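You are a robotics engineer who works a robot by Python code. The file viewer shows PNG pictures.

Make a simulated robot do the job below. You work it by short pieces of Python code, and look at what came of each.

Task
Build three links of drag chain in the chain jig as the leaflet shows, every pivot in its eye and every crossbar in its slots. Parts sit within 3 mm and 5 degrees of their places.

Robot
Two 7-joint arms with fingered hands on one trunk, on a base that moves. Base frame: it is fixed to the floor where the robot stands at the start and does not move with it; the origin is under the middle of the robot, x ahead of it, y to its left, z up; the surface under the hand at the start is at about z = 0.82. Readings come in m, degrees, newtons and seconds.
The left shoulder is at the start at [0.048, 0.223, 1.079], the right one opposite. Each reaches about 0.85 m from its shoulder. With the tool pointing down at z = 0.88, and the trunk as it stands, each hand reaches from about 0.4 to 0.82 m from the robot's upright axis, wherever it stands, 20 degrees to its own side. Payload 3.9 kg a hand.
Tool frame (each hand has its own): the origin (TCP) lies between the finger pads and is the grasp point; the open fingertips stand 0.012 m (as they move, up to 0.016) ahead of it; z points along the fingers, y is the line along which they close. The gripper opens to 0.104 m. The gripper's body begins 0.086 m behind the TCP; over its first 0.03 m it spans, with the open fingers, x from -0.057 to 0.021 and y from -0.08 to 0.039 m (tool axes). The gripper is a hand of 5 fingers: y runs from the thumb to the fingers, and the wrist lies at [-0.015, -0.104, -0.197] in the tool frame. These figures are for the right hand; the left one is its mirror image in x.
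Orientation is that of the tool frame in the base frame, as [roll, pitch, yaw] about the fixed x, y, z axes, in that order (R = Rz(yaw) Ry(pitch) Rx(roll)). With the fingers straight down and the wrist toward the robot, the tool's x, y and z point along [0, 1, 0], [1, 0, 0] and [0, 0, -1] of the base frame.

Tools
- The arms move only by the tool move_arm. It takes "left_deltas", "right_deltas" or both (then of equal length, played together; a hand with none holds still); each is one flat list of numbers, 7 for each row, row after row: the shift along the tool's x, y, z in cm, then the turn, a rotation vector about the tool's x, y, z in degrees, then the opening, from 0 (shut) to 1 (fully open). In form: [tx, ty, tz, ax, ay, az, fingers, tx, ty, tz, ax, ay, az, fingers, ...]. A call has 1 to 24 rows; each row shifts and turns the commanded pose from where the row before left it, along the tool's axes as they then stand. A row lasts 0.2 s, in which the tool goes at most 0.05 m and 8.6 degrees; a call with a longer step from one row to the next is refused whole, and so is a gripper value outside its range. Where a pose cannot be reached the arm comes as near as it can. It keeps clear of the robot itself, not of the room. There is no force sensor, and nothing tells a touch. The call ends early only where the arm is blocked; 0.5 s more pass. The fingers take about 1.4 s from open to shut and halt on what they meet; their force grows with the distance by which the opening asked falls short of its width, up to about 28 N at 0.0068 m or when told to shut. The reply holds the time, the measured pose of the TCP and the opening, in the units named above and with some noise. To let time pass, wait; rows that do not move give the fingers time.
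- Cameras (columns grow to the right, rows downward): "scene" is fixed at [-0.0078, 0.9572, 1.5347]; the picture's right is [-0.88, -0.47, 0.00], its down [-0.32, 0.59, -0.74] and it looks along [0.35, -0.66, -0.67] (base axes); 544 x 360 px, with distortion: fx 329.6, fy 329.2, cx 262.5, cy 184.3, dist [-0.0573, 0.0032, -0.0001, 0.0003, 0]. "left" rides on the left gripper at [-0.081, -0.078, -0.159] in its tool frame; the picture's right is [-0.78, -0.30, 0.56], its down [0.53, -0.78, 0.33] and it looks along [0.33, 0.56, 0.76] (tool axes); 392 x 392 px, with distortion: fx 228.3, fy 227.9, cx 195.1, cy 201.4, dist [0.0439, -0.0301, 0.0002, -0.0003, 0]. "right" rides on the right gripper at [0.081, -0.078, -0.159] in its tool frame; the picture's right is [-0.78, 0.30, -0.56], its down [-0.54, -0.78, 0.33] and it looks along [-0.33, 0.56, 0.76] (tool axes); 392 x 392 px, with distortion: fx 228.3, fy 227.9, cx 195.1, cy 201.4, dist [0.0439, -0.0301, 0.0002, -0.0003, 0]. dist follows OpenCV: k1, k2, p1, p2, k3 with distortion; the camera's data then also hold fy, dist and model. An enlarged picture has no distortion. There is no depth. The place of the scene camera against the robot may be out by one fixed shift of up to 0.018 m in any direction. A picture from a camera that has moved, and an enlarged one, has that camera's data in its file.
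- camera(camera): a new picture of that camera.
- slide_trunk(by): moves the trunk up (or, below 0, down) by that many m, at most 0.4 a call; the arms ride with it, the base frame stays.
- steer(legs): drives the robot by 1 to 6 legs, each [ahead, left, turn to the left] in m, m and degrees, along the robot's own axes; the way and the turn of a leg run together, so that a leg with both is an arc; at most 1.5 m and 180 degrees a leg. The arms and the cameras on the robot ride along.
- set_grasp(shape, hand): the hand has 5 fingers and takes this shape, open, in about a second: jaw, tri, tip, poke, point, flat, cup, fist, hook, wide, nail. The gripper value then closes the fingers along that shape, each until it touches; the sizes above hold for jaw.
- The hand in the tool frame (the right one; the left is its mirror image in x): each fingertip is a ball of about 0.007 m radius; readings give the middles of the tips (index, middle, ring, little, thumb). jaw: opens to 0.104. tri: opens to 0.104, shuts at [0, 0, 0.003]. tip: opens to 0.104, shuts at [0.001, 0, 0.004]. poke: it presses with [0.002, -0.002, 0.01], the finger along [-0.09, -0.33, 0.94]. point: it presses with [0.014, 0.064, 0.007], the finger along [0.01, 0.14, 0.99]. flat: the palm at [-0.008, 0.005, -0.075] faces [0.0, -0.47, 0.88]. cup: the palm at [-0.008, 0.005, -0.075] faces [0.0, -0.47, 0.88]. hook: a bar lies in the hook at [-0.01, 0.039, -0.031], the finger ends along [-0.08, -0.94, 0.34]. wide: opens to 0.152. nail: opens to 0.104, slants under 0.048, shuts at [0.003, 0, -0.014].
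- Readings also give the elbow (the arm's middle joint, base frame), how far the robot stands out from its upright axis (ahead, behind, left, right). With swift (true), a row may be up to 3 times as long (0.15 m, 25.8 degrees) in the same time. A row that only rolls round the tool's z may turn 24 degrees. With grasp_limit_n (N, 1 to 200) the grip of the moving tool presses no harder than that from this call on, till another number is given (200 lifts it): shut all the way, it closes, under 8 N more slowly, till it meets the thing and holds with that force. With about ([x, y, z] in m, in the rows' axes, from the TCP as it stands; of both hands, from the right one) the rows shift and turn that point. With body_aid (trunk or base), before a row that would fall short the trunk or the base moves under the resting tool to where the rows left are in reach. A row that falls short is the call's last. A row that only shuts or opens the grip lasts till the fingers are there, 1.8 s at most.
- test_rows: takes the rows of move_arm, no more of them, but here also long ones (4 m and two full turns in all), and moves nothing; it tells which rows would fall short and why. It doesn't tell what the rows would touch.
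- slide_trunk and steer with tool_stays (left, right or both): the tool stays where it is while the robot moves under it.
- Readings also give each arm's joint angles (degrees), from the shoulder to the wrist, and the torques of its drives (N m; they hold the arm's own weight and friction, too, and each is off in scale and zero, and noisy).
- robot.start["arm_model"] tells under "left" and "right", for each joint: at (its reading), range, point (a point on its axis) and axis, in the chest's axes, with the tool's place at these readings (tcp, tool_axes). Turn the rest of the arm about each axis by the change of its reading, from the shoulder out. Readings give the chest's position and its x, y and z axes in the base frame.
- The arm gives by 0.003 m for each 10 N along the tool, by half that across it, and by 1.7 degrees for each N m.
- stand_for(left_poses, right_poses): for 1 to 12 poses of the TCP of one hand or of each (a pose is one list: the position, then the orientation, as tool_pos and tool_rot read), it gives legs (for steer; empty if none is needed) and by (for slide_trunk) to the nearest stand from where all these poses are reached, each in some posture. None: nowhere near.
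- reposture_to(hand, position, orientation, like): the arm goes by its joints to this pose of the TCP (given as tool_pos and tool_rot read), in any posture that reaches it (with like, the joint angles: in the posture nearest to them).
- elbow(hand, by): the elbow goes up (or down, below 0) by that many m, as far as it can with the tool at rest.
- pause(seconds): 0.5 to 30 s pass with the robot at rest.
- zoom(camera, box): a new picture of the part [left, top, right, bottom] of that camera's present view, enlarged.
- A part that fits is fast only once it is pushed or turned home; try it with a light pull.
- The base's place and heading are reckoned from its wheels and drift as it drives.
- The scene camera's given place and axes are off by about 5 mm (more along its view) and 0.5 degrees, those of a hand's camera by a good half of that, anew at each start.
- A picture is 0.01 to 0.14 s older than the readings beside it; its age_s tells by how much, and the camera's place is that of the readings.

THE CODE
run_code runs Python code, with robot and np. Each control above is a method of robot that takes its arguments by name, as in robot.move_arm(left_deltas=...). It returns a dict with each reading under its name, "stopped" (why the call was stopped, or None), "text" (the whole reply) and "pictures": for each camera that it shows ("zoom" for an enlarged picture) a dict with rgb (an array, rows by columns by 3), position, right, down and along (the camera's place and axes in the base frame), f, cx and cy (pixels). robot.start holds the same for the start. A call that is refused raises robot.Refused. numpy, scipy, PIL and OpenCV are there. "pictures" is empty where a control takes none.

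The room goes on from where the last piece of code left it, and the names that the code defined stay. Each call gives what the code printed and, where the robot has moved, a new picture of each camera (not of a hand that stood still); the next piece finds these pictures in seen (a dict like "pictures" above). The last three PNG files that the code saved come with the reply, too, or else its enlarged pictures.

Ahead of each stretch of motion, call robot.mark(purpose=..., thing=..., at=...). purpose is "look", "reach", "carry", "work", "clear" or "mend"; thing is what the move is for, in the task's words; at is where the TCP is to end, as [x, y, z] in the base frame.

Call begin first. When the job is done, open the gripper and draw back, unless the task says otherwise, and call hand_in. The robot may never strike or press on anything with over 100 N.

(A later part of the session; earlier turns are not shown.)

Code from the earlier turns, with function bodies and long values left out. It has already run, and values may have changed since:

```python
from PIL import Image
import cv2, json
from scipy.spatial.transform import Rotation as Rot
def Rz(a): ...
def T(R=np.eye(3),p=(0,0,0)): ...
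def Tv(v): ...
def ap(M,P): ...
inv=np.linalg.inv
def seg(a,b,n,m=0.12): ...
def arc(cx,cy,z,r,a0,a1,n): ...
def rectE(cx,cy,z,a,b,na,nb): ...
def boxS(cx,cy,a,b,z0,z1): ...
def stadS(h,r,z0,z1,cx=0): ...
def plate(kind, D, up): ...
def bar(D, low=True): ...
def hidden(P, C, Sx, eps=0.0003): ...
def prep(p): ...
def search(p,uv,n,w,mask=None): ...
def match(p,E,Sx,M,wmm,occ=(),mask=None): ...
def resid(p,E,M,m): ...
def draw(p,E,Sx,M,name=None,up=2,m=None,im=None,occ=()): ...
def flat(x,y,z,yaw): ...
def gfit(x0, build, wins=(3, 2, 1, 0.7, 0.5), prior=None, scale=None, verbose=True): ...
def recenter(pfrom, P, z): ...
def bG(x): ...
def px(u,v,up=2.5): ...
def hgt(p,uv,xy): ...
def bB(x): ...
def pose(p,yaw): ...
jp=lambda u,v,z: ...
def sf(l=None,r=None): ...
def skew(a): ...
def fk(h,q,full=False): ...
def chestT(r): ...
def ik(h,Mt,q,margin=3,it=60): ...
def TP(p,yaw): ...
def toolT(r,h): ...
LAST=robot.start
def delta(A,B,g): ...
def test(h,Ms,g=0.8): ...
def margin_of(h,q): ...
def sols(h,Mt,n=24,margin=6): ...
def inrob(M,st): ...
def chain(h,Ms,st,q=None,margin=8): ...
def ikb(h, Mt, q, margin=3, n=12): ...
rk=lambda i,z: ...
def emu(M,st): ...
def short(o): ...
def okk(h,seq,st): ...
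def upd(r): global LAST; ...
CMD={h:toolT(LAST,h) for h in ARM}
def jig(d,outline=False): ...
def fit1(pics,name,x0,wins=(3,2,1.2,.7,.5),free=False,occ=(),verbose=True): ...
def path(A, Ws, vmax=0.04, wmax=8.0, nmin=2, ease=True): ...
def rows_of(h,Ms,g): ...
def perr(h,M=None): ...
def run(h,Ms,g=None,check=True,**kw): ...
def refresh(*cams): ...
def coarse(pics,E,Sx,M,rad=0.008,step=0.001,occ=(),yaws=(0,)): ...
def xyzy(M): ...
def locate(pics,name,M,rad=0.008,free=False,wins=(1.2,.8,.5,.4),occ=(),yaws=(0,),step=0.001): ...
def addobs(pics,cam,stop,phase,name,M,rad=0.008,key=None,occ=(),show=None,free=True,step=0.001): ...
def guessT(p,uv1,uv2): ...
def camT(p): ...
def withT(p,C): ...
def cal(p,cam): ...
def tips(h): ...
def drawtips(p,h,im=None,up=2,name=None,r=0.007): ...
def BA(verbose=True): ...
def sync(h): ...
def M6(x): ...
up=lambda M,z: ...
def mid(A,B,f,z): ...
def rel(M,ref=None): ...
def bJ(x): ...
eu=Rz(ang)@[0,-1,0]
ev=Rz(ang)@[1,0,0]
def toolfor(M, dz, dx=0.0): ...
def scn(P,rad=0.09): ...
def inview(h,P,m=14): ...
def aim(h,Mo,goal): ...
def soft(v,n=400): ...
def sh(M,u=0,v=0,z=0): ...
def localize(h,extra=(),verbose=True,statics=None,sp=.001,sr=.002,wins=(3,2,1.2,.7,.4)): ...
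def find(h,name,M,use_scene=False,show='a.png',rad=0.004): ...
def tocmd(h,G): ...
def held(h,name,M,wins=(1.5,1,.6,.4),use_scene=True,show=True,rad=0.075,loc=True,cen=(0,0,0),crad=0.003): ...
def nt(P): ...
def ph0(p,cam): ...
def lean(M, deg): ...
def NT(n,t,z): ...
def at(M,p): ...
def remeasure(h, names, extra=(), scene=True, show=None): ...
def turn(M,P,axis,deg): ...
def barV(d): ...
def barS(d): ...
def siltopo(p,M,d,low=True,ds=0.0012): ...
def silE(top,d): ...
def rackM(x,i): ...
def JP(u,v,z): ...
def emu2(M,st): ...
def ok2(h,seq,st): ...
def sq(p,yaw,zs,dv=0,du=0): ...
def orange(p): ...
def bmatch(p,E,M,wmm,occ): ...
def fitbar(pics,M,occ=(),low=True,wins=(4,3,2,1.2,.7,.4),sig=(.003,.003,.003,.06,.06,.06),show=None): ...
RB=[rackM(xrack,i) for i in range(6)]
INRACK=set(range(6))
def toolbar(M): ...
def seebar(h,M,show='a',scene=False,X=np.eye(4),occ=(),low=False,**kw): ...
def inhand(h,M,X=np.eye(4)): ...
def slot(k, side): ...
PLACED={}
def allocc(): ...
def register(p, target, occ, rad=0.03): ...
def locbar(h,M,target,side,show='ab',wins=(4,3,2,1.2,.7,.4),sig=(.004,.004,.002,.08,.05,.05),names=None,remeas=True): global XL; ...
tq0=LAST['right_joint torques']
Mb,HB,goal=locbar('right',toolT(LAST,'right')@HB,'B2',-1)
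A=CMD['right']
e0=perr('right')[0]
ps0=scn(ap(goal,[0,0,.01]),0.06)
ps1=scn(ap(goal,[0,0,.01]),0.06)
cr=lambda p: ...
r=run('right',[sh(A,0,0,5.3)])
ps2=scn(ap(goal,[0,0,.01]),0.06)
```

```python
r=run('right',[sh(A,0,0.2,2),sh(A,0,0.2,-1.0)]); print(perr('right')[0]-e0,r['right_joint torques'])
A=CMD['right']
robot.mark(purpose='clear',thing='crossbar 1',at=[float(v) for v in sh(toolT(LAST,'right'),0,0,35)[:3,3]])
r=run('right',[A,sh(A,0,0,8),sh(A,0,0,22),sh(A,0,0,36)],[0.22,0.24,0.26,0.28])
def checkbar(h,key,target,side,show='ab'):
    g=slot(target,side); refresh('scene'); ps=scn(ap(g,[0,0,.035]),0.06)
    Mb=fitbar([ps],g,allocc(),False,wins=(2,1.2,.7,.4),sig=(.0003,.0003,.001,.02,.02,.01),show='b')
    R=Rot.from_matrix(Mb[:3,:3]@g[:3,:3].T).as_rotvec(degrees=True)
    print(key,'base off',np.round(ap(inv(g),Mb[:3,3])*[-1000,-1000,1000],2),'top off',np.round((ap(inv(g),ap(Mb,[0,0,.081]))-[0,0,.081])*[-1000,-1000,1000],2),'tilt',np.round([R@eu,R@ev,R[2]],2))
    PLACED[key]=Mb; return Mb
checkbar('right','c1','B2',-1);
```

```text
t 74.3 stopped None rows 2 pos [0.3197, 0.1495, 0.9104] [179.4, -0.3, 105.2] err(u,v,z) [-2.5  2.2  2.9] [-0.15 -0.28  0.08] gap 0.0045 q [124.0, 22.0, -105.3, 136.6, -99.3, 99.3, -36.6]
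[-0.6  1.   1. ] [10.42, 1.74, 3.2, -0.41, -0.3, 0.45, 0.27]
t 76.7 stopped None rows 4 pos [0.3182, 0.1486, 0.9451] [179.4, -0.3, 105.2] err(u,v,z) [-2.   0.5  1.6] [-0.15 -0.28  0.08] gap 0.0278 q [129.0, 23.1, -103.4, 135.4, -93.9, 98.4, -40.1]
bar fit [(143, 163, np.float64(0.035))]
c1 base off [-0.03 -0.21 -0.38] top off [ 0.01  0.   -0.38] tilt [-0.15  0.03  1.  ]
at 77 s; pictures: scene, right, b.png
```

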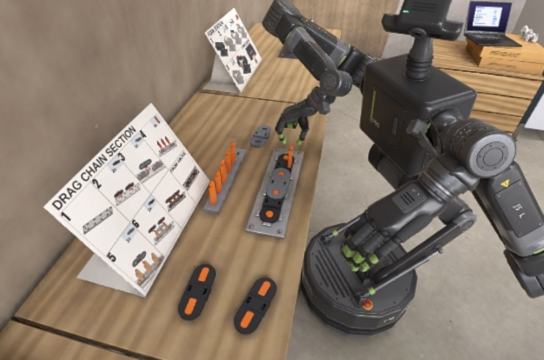

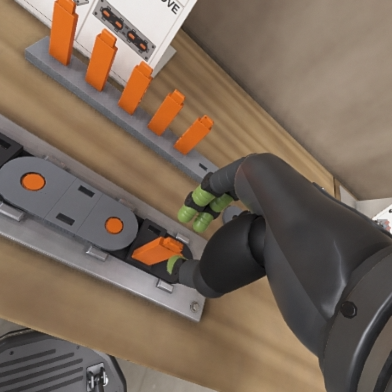

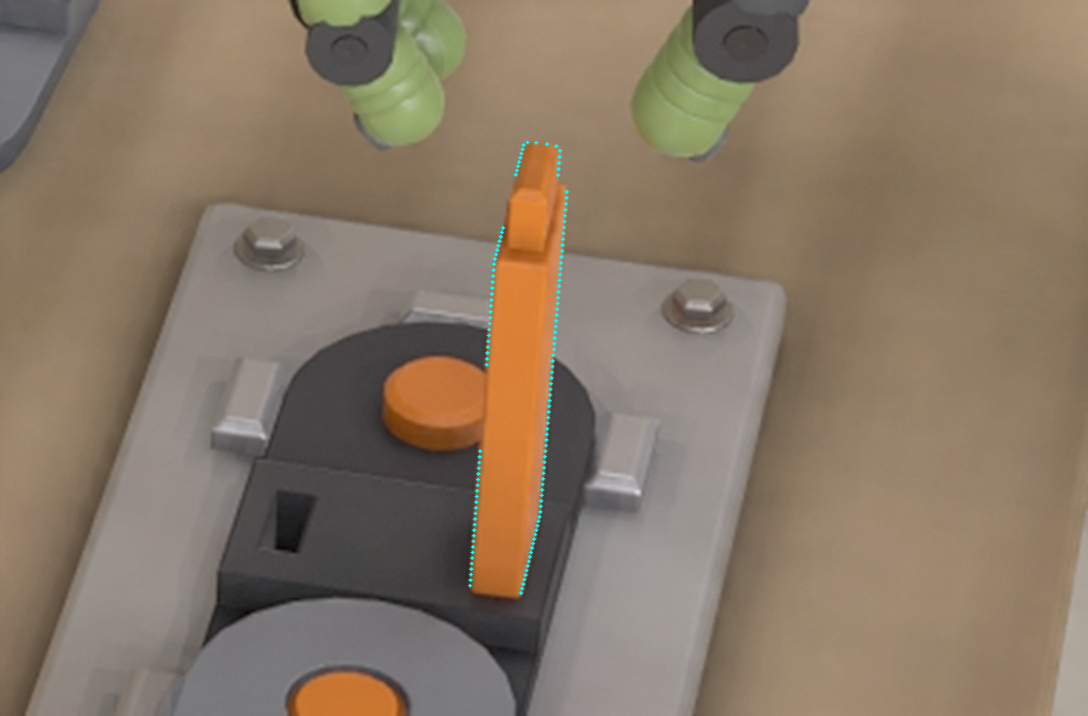

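```python
c1=np.array([0.5075,0.1645,0.9026])-(eu*-1.4+ev*1.4+np.array([0,0,2.2]))/1000
OFFR=c1-toolbar(RB[0])[:3,3]+(eu*-1.0+ev*1.5)/1000; print(np.round([OFFR@eu*1000,OFFR@ev*1000,OFFR[2]*1000],1))
def reach_bar(i,label):
    G=T(p=OFFR)@toolbar(RB[i])@flat(0,0,0,0)
    robot.mark(purpose='reach',thing=label,at=[float(v) for v in toolbar(RB[i])[:3,3]])
    A=CMD['right']
    Ms=path(A,[mid(A,G,0.15,0.953),mid(A,G,0.6,0.955),mid(A,G,0.96,0.943),up(G,0.022)],vmax=0.038)+[up(G,0.011),up(G,0.003),G]
    g=np.full(len(Ms),0.32); g[-3:]=[0.3,0.26,0.22]
    run('right',Ms,g)
    Mb=seebar('right',RB[i],sig=(.004,.004,.001,.01,.01,.02)); Hh=inhand('right',Mb); print(LAST['right_fingertips'])
    return Mb,Hh
def grip_bar(Mb,Hh):
    gp=ap(Hh,[0,0,.06])*1000
    du=-(gp[0]+0.4); dv=gp[1]+1.6; dz=-(gp[2]-4.0)
    print('correct',du,dv,dz)
    if abs(du)<0.6: du=0
    if abs(dv)<0.8: dv=0
    if abs(dz)<1.5: dz=0
    A=sh(CMD['right'],du*0.8,dv*0.8,dz)
    if du or dv or dz: run('right',[A,A],[0.2,0.0],grasp_limit_n=14)
    else: run('right',[A],[0.0],grasp_limit_n=14)
    Mb=seebar('right',Mb,sig=(.003,.003,.001,.05,.03,.05)); print(LAST['right_fingertips'])
    return Mb,inhand('right',Mb)
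Mb,HB=reach_bar(1,'crossbar 2')
```

```text
[ 0.9 -2.8 -0.3]
t 79.1 stopped None rows 10 pos [0.4959, 0.2133, 0.9012] [179.9, 0.1, 105.7] err(u,v,z) [-0.5  2.1  0.8] [ 0.1  -0.1  -0.22] gap 0.0208 q [120.7, 36.7, -114.0, 111.6, -112.7, 84.1, -72.4]
bar fit [(142, 169, np.float64(0.03))]
in hand [ 1.08 -0.49 64.96] grip point [ 0.99 -0.5   4.96] [-0.01  0.09  0.14]
[[0.0089, 0.0162, 0.004], [-0.0093, 0.0188, 0.004], [-0.0255, -0.007, -0.0561], [-0.0364, -0.0085, -0.0628], [0.0002, -0.0167, 0.0025]]
at 79 s; pictures: scene, right, a.png
```

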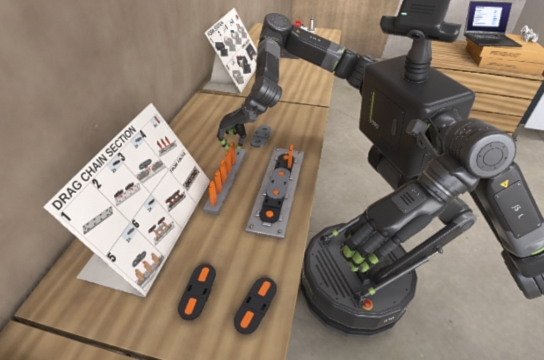

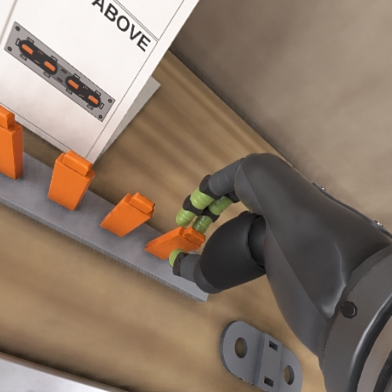

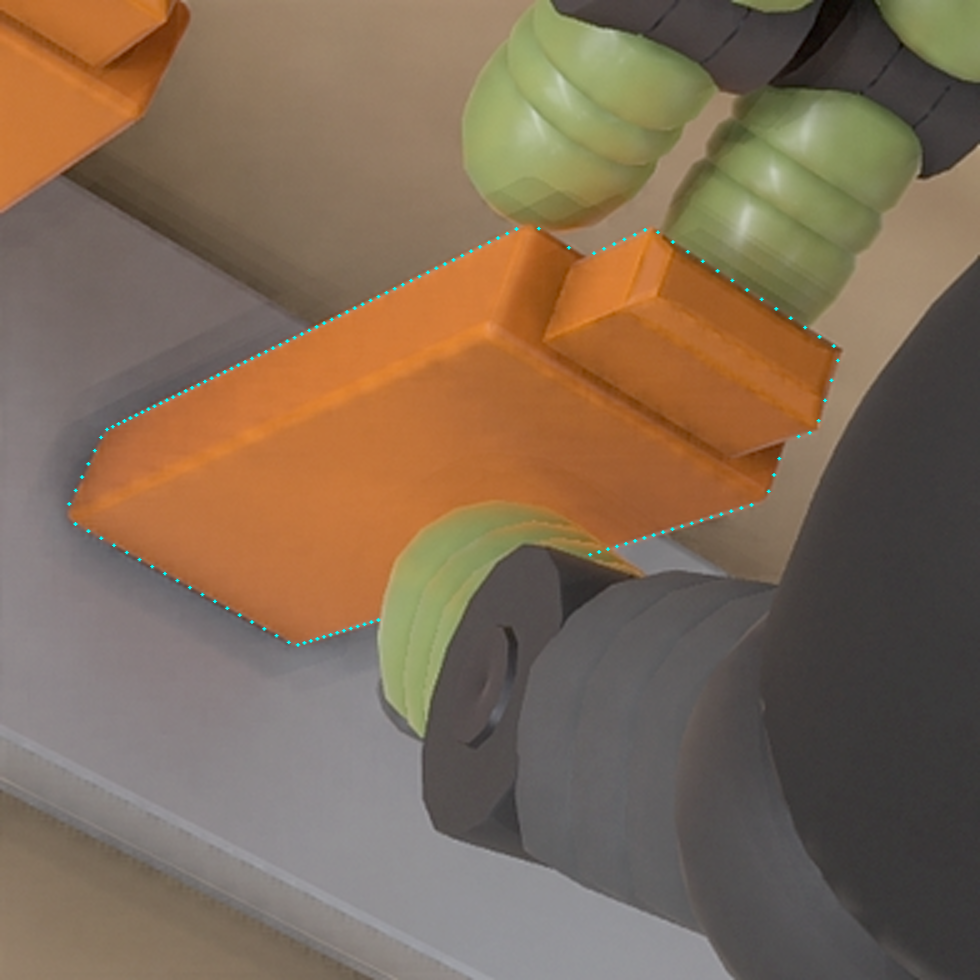

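```python
OFFJ=np.zeros(3)
def carry_bar(i,Mb,HB,target,side,label):
    goal=slot(target,side)
    Hn=T(np.diag([1.,-1,-1]),ap(HB,[0,0,.06])+[0,0,.06])
    Tg=goal@inv(Hn); A=CMD['right']
    robot.mark(purpose='carry',thing=label,at=[float(v) for v in Tg[:3,3]])
    Tg=T(p=OFFJ)@Tg
    tl=(ap(HB,[0,0,0])-ap(HB,[0,0,.06]))*1000; du,dv=-tl[0]*0.6,tl[1]*0.6
    Ms=[sh(A,du*.7,dv*.7,2),sh(A,du,dv,7),sh(A,du,dv,15)]
    Ms+=path(Ms[-1],[mid(A,Tg,0.08,0.93),mid(A,Tg,0.5,0.95),mid(A,Tg,0.94,0.942),up(Tg,0.023)],vmax=0.032)+[up(Tg,0.0195),up(Tg,0.018)]
    r=run('right',Ms); print(r['right_fingertips']); INRACK.discard(i)
    return locbar('right',toolT(LAST,'right')@HB,target,side)
OFFJ=(eu*0.0+ev*-2.0+np.array([0,0,-1.0]))/1000
Mb,HB=grip_bar(Mb,HB)
Mb,HB,goal=carry_bar(1,Mb,HB,'B2',1,'crossbar 2')
```

```text
correct -1.3863868998440243 1.1008690004627442 -0.9603606093624739
t 80.5 stopped None rows 2 pos [0.4956, 0.2158, 0.9002] [180.0, 0.1, 105.7] err(u,v,z) [-1.9  1.6 -0.2] [-0.   -0.1  -0.22] gap 0.0045 q [120.5, 36.4, -114.0, 111.3, -112.7, 84.0, -72.3]
bar fit [(112, 169, np.float64(0.023))]
[[0.0092, 0.0088, 0.0046], [-0.0092, 0.0089, 0.0034], [-0.0254, -0.0072, -0.0583], [-0.0357, -0.0085, -0.0636], [-0.0004, -0.0103, 0.003]]
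in hand [-3.34 -1.93 63.23] grip point [-2.51 -2.33  3.24] [-0.38 -0.79  0.29]
t 83.4 stopped None rows 12 pos [0.3553, 0.1618, 0.9292] [179.9, 0.0, 105.7] err(u,v,z) [-1.   1.4  2.7] [ 0.1 -0.  -0.2] gap 0.0041 q [126.3, 27.9, -106.8, 132.3, -100.4, 96.4, -47.7]
[[0.0092, 0.0088, 0.0046], [-0.0092, 0.0089, 0.0034], [-0.0248, -0.004, -0.0655], [-0.037, -0.0061, -0.0694], [-0.0004, -0.0103, 0.003]]
fit: [(13, 17, np.float64(0.036)), (17, 17, np.float64(0.236)), (25, 33, np.float64(0.088)), (12, 20, np.float64(0.108)), (22, 33, np.float64(0.07)), (19, 23, np.float64(0.097)), (160, 163, np.float64(0.181)), (169, 171, np.float64(0.135)), (246, 258, np.float64(0.14)), (225, 250, np.float64(0.146)), (252, 255, np.float64(0.143)), (181, 311, np.float64(0.368)), (125, 311, np.float64(0.25))]
hand off [1.49 0.93 0.21] [-0.   -0.01 -0.05] scene off [ 0.16  0.2  -0.06]
B2 [89.9  -0.99  0.6 ] [  0.     0.   179.85]
B1 [-90.35  -0.79   0.6 ] [  0.     0.   179.98]
G1 [-1.27 -1.21 14.6 ] [  0.     0.   179.72]
bar fit [(118, 172, np.float64(0.037)), (150, 175, np.float64(0.063))]
bar fit [(105, 172, np.float64(0.034)), (150, 175, np.float64(0.066))]
local shifts [0.49 0.52] [-0.01  0.16]
TIP from slot mouth (u,v,z) [0.3  1.3  7.18] tilt about (u,v,z) [-0.03 -0.82 -0.59]
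in hand [-2.22 -1.98 64.92] grip point [-1.36 -1.83  4.93] [ 0.14 -0.82  0.52]
at 83 s; pictures: scene, right, a.png, b.png
```

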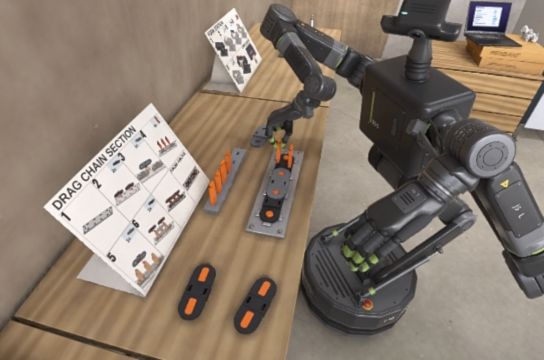

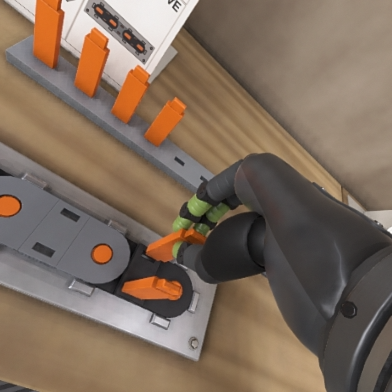

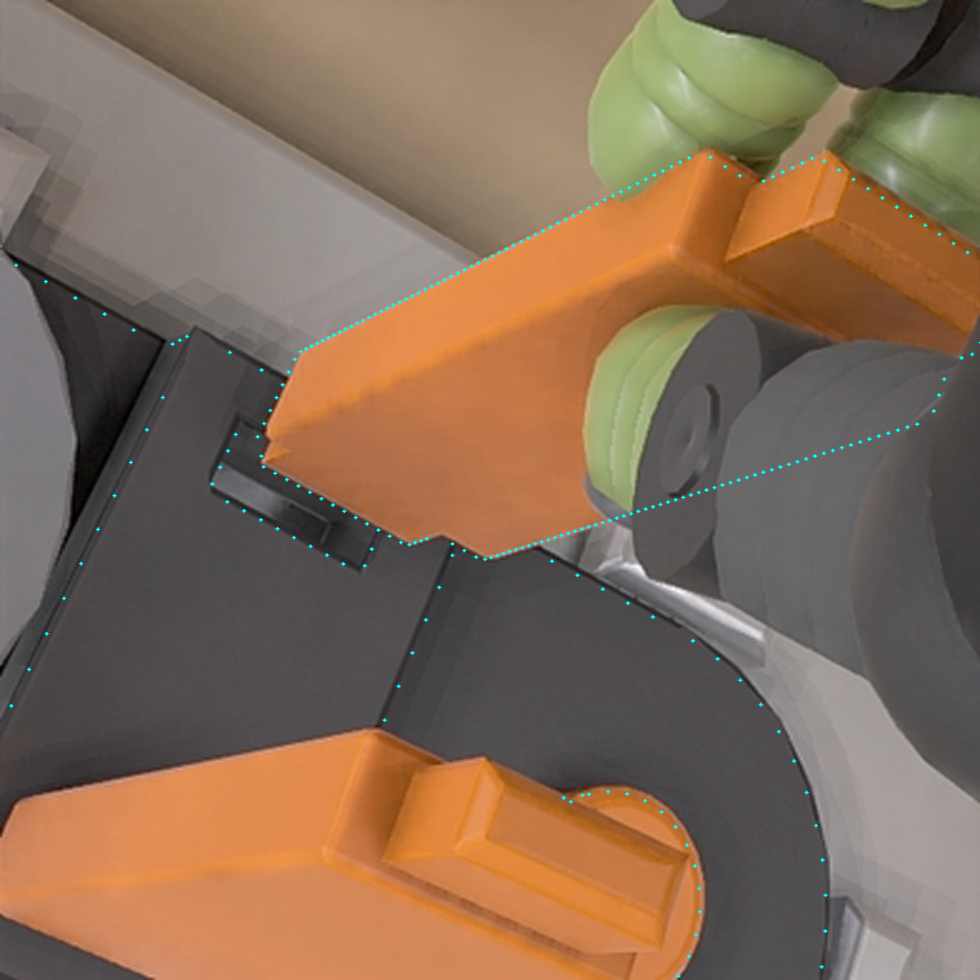

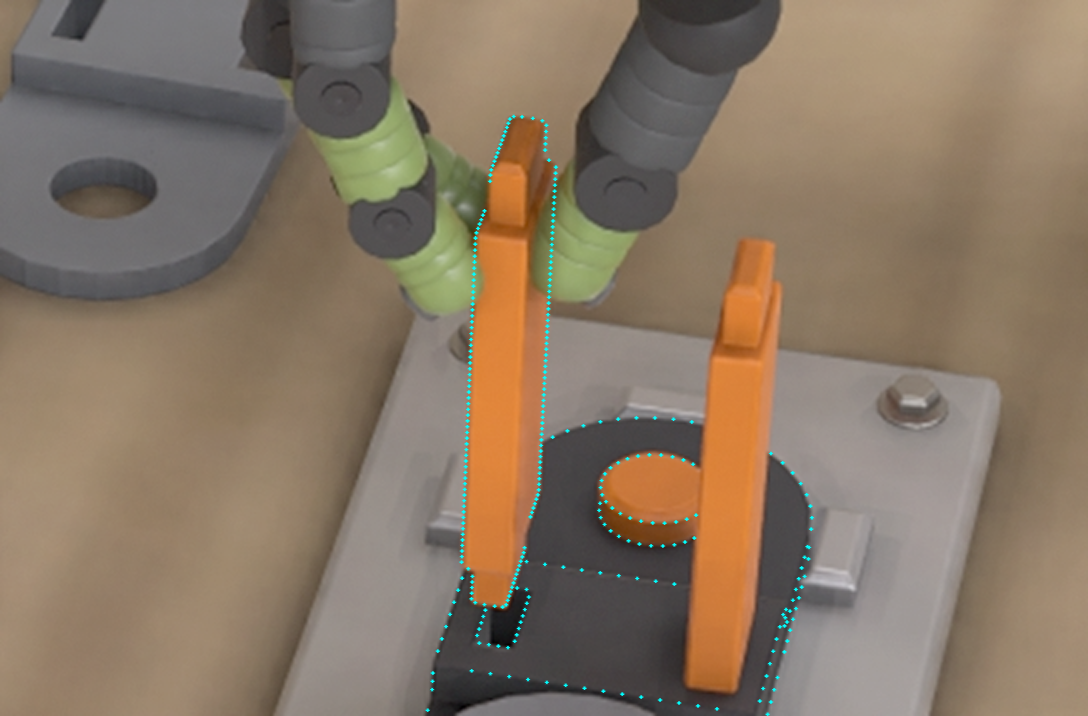

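```python
def tipof(Mb,goal): return ap(inv(goal),ap(Mb,[0,0,-0.011]))*[-1000,-1000,1000]
def nearer(Mb,HB,goal,target,side,gain=0.7,zt=1.8):
    tp=tipof(Mb,goal); Pt=ap(Mb,[0,0,-0.011])
    Rv=Rot.from_matrix(goal[:3,:3]@Mb[:3,:3].T).as_rotvec()
    if np.degrees(np.linalg.norm(Rv))<1.2: Rv=Rv*0
    A=CMD['right']; dz=zt-tp[2]
    def f(k,z): return sh(T(p=Pt)@T(Rot.from_rotvec(Rv*k).as_matrix())@T(p=-Pt)@A,-tp[0]*gain*k,-tp[1]*gain*k,dz*z)
    run('right',[f(0.7,0.4),f(1,0.8),f(1,1)])
    return locbar('right',toolT(LAST,'right')@HB,target,side)
def insert(Mb,HB,goal,label,gain=0.6):
    tp=tipof(Mb,goal); robot.mark(purpose='work',thing=label,at=[float(v) for v in sh(toolT(LAST,'right'),0,0,-11-tp[2])[:3,3]])
    e0=perr('right')[0]; tq0=LAST['right_joint torques']; z0=tp[2]
    A=sh(CMD['right'],-tp[0]*gain*(abs(tp[0])>0.4),-tp[1]*gain*(abs(tp[1])>0.4),0)
    r=run('right',[sh(A,0,0,-0.4*z0),sh(A,0,0,-z0-1),sh(A,0,0,-z0-4.5)]); d=perr('right')[0]-e0; print(d,tq0,r['right_joint torques'])
    if d[2]>1.8 or tq0[0]-r['right_joint torques'][0]>1.8: print('RESISTANCE'); return False
    r=run('right',[sh(A,0,0,-z0-8),sh(A,0,0,-z0-11),sh(A,0,0,-z0-13)]); print(perr('right')[0]-e0,r['right_joint torques']); return True
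Mb,HB,goal=nearer(Mb,HB,goal,'B2',1)
```

```text
t 84.3 stopped None rows 3 pos [0.3531, 0.1616, 0.9225] [180.0, 0.1, 105.7] err(u,v,z) [-1.2  0.2  1.3] [-0.  -0.1 -0.2] gap 0.0041 q [125.5, 27.3, -107.3, 132.5, -101.1, 96.3, -46.7]
fit: [(17, 17, np.float64(0.048)), (12, 19, np.float64(0.052)), (31, 33, np.float64(0.054)), (8, 20, np.float64(0.084)), (23, 29, np.float64(0.159)), (22, 23, np.float64(0.085)), (139, 142, np.float64(0.1)), (154, 156, np.float64(0.105)), (245, 256, np.float64(0.147)), (226, 250, np.float64(0.102)), (250, 255, np.float64(0.138)), (188, 327, np.float64(0.347)), (129, 327, np.float64(0.188))]
hand off [0.21 0.89 0.42] [-0.03 -0.02  0.08] scene off [ 0.15  0.01 -0.17]
B2 [90.1  -0.66  0.6 ] [   0.      0.   -179.88]
B1 [-90.25  -0.58   0.6 ] [  0.     0.   179.96]
G1 [-1.04 -0.98 14.6 ] [  0.     0.   179.82]
bar fit [(119, 172, np.float64(0.027)), (149, 175, np.float64(0.064))]
bar fit [(117, 172, np.float64(0.037)), (149, 175, np.float64(0.067))]
local shifts [-0.1   0.04] [0.21 0.43]
TIP from slot mouth (u,v,z) [-0.13 -0.83  0.42] tilt about (u,v,z) [-0.29 -0.67 -0.93]
in hand [-3.46 -1.41 65.2 ] grip point [-2.91 -1.09  5.21] [ 0.3  -0.53  0.72]
at 84 s; pictures: scene, right, a.png, b.png
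```

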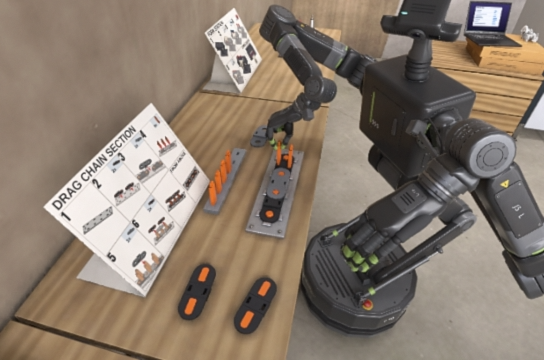

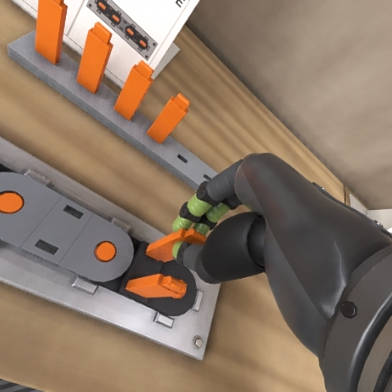

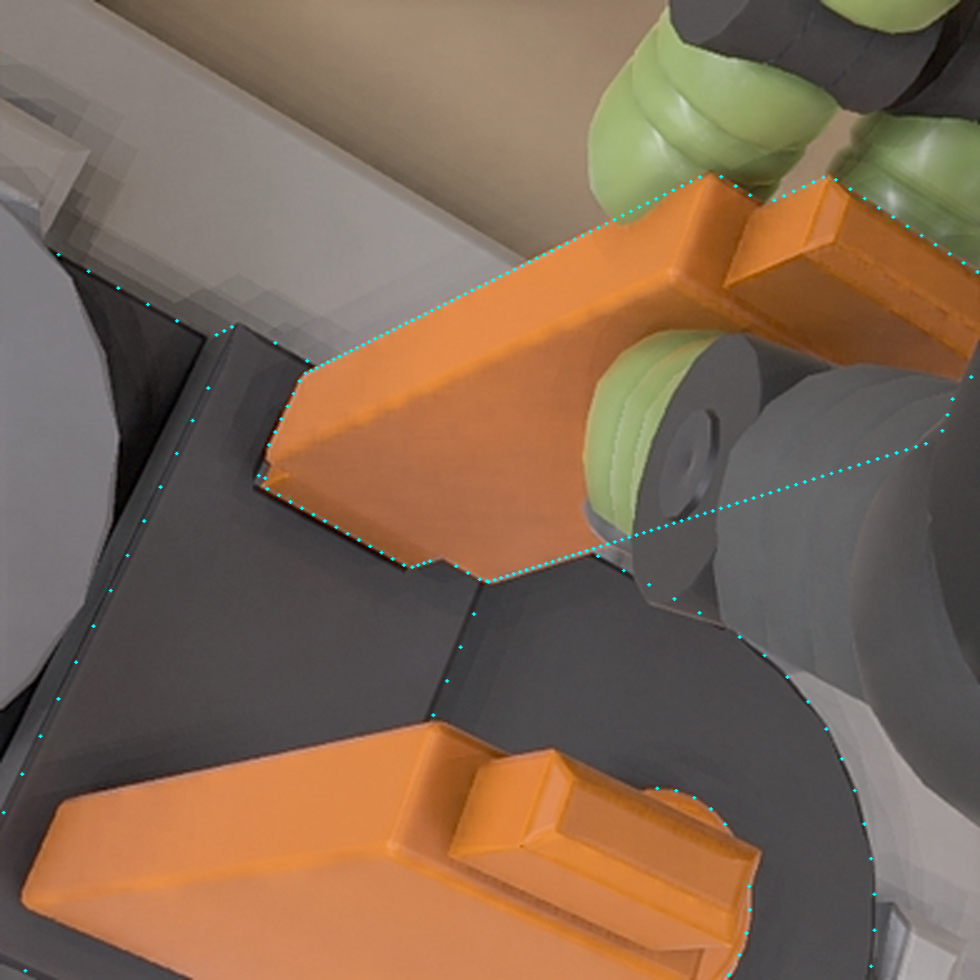

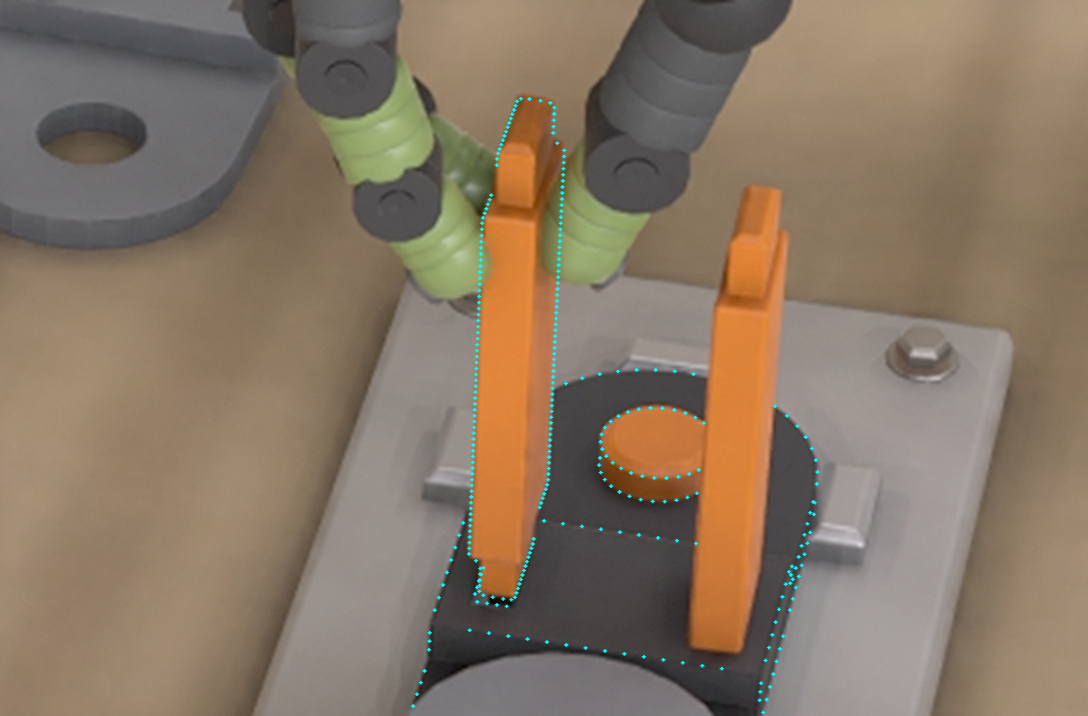

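```python
def release(label,key,target,side):
    A=CMD['right']
    robot.mark(purpose='clear',thing=label,at=[float(v) for v in sh(toolT(LAST,'right'),0,0,35)[:3,3]])
    run('right',[A,sh(A,0,0,8),sh(A,0,0,22),sh(A,0,0,37)],[0.17,0.17,0.17,0.22])
    return checkbar('right',key,target,side)
if insert(Mb,HB,goal,'crossbar 2',gain=0.4):
    Mb,HB,goal=locbar('right',toolT(LAST,'right')@HB,'B2',1)
```

```text
t 85.3 stopped None rows 3 pos [0.3539, 0.1636, 0.9171] [179.9, 0.1, 105.7] err(u,v,z) [-3.   1.2  0.8] [ 0.1 -0.1 -0.2] gap 0.0041 q [124.9, 27.1, -107.8, 132.4, -101.9, 96.1, -46.4]
[-1.8  1.  -0.5] [11.89, 1.14, 4.57, -0.99, -0.58, 0.66, 0.35] [12.04, 1.09, 4.4, -0.52, -0.63, 0.73, 0.35]
t 86.2 stopped None rows 3 pos [0.3555, 0.1638, 0.9099] [179.9, 0.0, 105.7] err(u,v,z) [-2.7  2.7  2.1] [ 0.1 -0.  -0.2] gap 0.0041 q [124.0, 27.0, -108.5, 132.6, -103.3, 95.9, -45.8]
[-1.5  2.5  0.8] [11.2, 1.37, 3.29, -0.42, -0.41, 0.4, 0.34]
fit: [(16, 16, np.float64(0.036)), (15, 17, np.float64(0.035)), (32, 33, np.float64(0.177)), (4, 24, np.float64(0.256)), (32, 33, np.float64(0.087)), (22, 23, np.float64(0.045)), (133, 140, np.float64(0.171)), (153, 156, np.float64(0.137)), (245, 257, np.float64(0.148)), (224, 250, np.float64(0.075)), (248, 253, np.float64(0.146)), (188, 324, np.float64(0.376)), (128, 324, np.float64(0.188))]
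hand off [1.23 0.81 0.27] [-0.  0. -0.] scene off [ 0.01 -0.19  0.21]
B2 [89.53 -0.52  0.6 ] [   0.      0.   -179.87]
B1 [-90.45  -0.44   0.6 ] [  0.     0.   179.98]
G1 [-1.41 -0.85 14.6 ] [  0.     0.   179.82]
bar fit [(102, 172, np.float64(0.029)), (126, 175, np.float64(0.078))]
bar fit [(100, 172, np.float64(0.025)), (126, 175, np.float64(0.072))]
local shifts [-0.1   0.24] [ 0.17 -0.05]
TIP from slot mouth (u,v,z) [ -0.19  -0.13 -11.16] tilt about (u,v,z) [-0.57 -0.93 -0.69]
in hand [-3.39 -3.42 64.02] grip point [-2.42 -2.72  4.04] [ 0.67 -0.93  0.38]
at 86 s; pictures: scene, right, a.png, b.png
```

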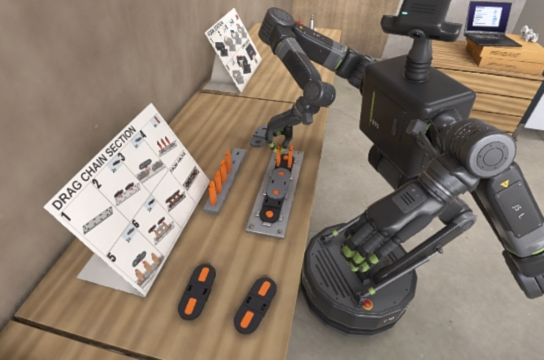

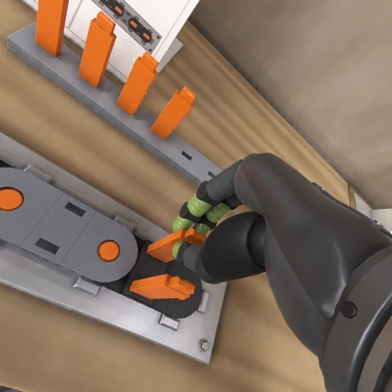

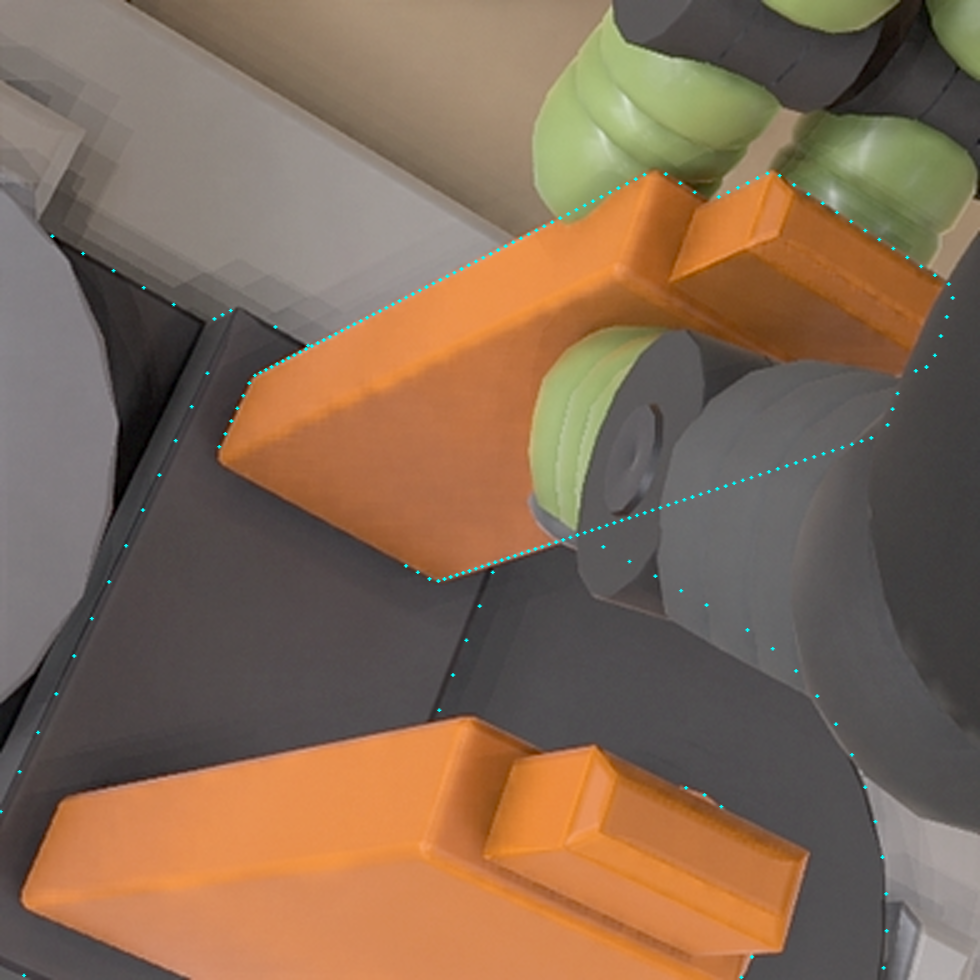

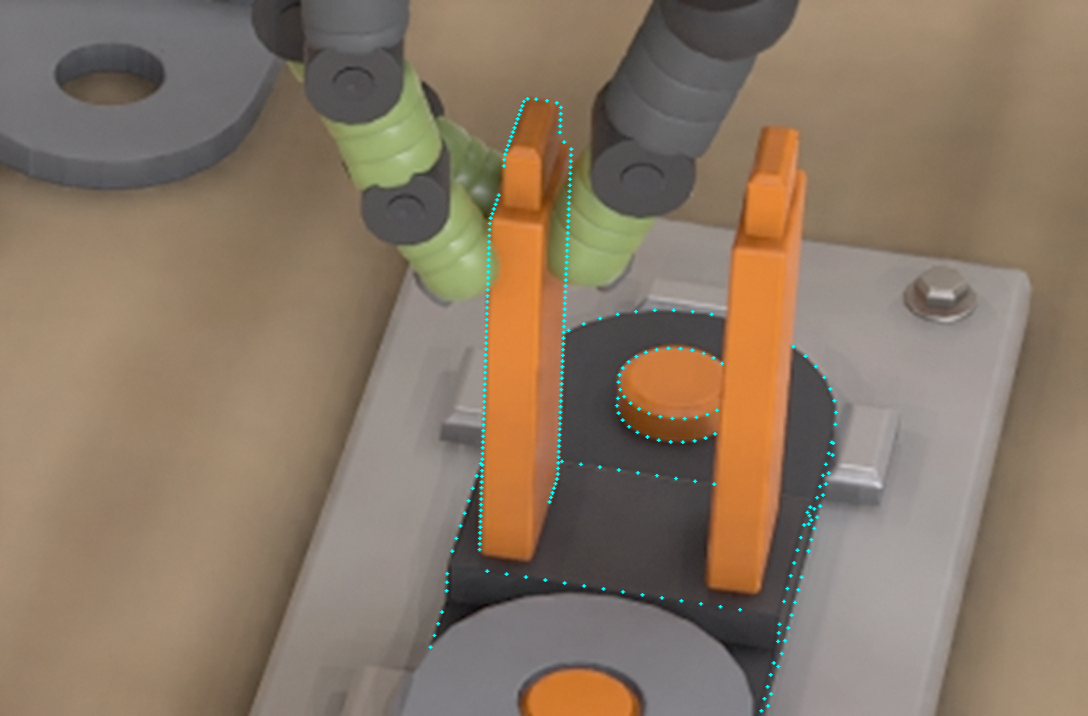

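```python
release('crossbar 2','c2','B2',1)
def grip_bar(Mb,Hh):
    gp=ap(Hh,[0,0,.06])*1000
    du=-(gp[0]+0.4); dv=gp[1]+1.6; dz=-(gp[2]-4.0)
    print('off by',np.round([du,dv,dz],2))
    if abs(du)<1.3: du=0
    if abs(dv)<1.5: dv=0
    if abs(dz)<2: dz=0
    A=sh(CMD['right'],du*0.45,dv*0.6,dz*0.7)
    if du or dv or dz: run('right',[A,A],[0.2,0.0],grasp_limit_n=14)
    else: run('right',[A],[0.0],grasp_limit_n=14)
    Mb=seebar('right',Mb,sig=(.003,.003,.001,.05,.03,.05)); print(LAST['right_fingertips'])
    return Mb,inhand('right',Mb)
OFFR=OFFR+(eu*-0.7+ev*0.8)/1000
Mb,HB=reach_bar(2,'crossbar 3')
```

```text
t 88.2 stopped None rows 4 pos [0.3527, 0.1635, 0.9466] [179.9, 0.0, 105.7] err(u,v,z) [-3.2 -0.   1.8] [ 0.1 -0.  -0.2] gap 0.0227 q [128.1, 27.9, -105.2, 131.3, -97.6, 96.9, -49.4]
bar fit [(163, 169, np.float64(0.043))]
c2 base off [-0.08 -0.23 -0.42] top off [ 0.08 -0.07 -0.42] tilt [-0.11  0.11 -0.5 ]
t 90.7 stopped None rows 10 pos [0.4818, 0.2628, 0.901] [179.9, 0.1, 105.7] err(u,v,z) [-1.3  1.3  0.6] [ 0.1  -0.1  -0.22] gap 0.023 q [117.8, 28.0, -112.4, 102.6, -111.4, 83.8, -72.4]
bar fit [(136, 169, np.float64(0.035))]
in hand [-1.32 -0.51 64.75] grip point [-1.32 -0.46  4.75] [0.05 0.   0.21]
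[[0.0091, 0.0171, 0.0033], [-0.0081, 0.0172, 0.0034], [-0.0251, -0.007, -0.0554], [-0.0349, -0.0082, -0.0616], [-0.0006, -0.0162, 0.0017]]
at 91 s; pictures: scene, right, b.png, a.png
```

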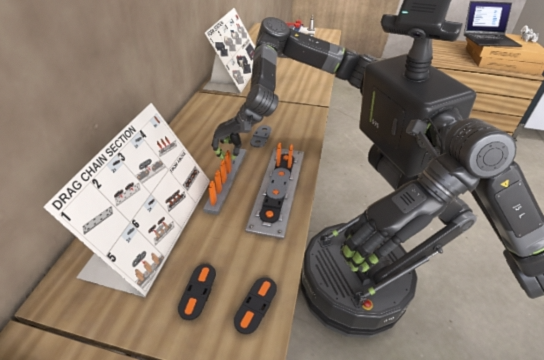

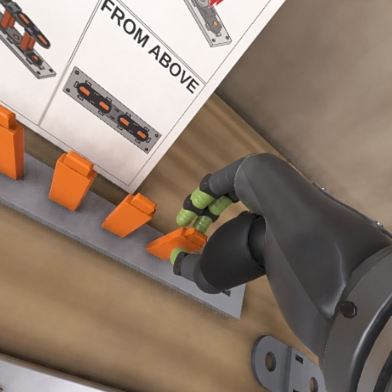

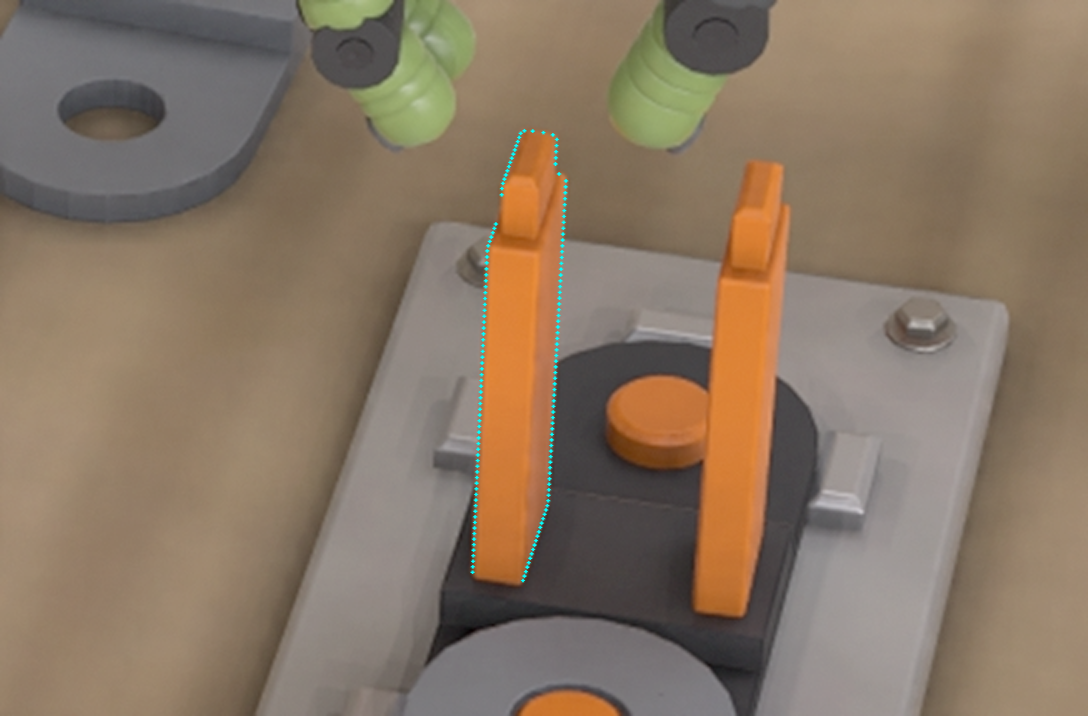

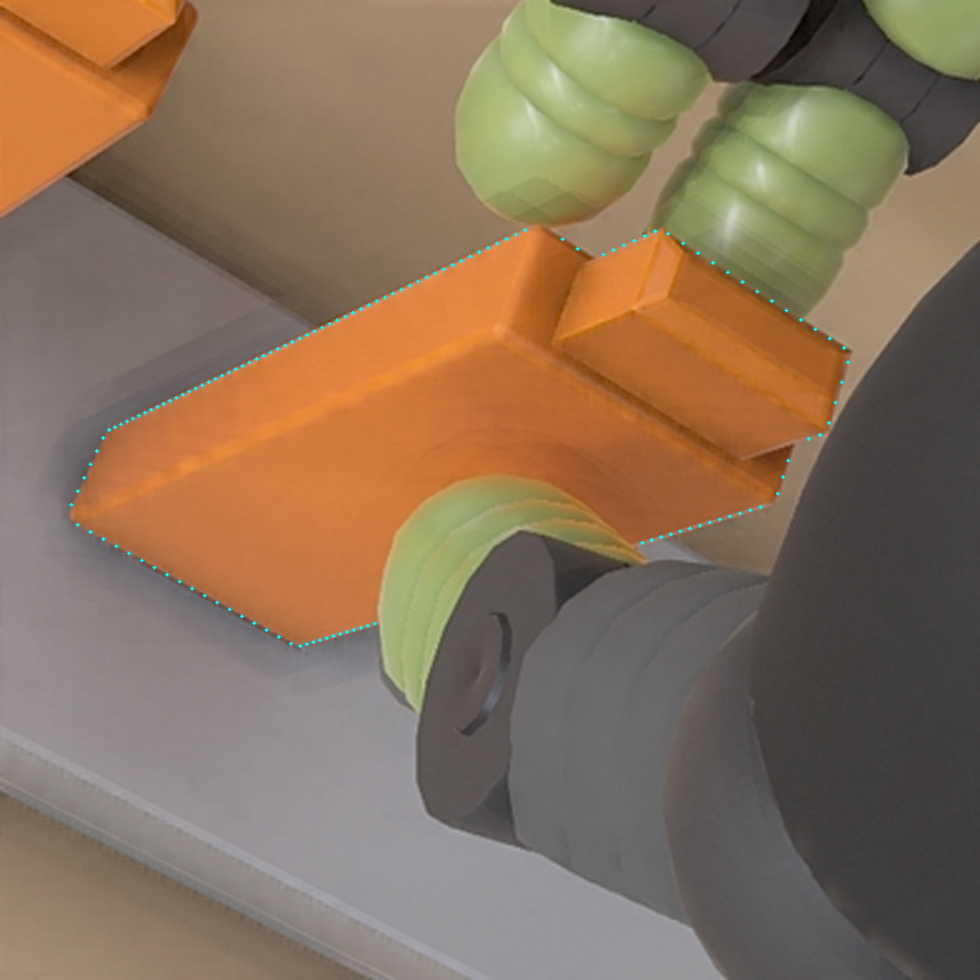

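```python
OFFJ=(eu*0.3+ev*-2.0+np.array([0,0,-0.5]))/1000
Mb,HB=grip_bar(Mb,HB)
Mb,HB,goal=carry_bar(2,Mb,HB,'G1',-1,'crossbar 3')
```

```text
off by [ 0.92  1.14 -0.75]
t 92.3 stopped None rows 1 pos [0.482, 0.2628, 0.9011] [179.9, 0.0, 105.7] err(u,v,z) [-1.2  1.5  0.7] [ 0.1  -0.   -0.22] gap 0.0063 q [117.8, 28.0, -112.4, 102.6, -111.4, 83.8, -72.4]
bar fit [(114, 169, np.float64(0.028))]
[[0.0085, 0.0091, 0.003], [-0.0087, 0.0079, 0.0038], [-0.025, -0.0076, -0.0607], [-0.0363, -0.0083, -0.0659], [0.0012, -0.0111, 0.0023]]
in hand [-1.76 -1.13 63.86] grip point [-1.17 -2.99  3.89] [-1.79 -0.5   4.3 ]
t 95.2 stopped None rows 13 pos [0.2952, 0.2404, 0.9283] [179.9, 0.1, 105.7] err(u,v,z) [-3.3  2.8  0.6] [ 0.1 -0.1  0. ] gap 0.0055 q [122.7, 10.2, -103.3, 117.0, -97.5, 98.0, -45.3]
[[0.0085, 0.0091, 0.003], [-0.0087, 0.0079, 0.0038], [-0.0254, -0.0048, -0.0647], [-0.037, -0.0055, -0.0696], [-0.0004, -0.0112, 0.0026]]
fit: [(25, 25, np.float64(0.092)), (33, 33, np.float64(0.215)), (15, 17, np.float64(0.05)), (29, 33, np.float64(0.172)), (32, 33, np.float64(0.039)), (33, 33, np.float64(0.08)), (15, 15, np.float64(0.03)), (88, 121, np.float64(0.12)), (120, 135, np.float64(0.192)), (218, 239, np.float64(0.133)), (246, 257, np.float64(0.134)), (184, 230, np.float64(0.086)), (231, 232, np.float64(0.133)), (174, 317, np.float64(0.409)), (108, 317, np.float64(0.287))]
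hand off [ 1.08 -0.6  -0.56] [ 0.03 -0.04  0.05] scene off [ 0.22 -0.21  0.07]
B2 [89.43 -0.5   0.6 ] [   0.     0.  -179.8]
B1 [-90.65  -0.41   0.6 ] [  0.     0.   179.97]
G1 [-1.37 -0.81 14.6 ] [  0.     0.   179.83]
bar fit [(120, 173, np.float64(0.031)), (110, 173, np.float64(0.041))]
bar fit [(119, 173, np.float64(0.03)), (110, 173, np.float64(0.043))]
local shifts [ 0.01 -0.06] [ 0.2  -0.02]
TIP from slot mouth (u,v,z) [-0.82  0.85  6.8 ] tilt about (u,v,z) [-0.1  -0.33 -4.25]
in hand [-2.19 -2.42 63.63] grip point [-1.94 -2.15  3.63] [ 0.25 -0.25  4.29]
at 95 s; pictures: scene, right, a.png, b.png
```

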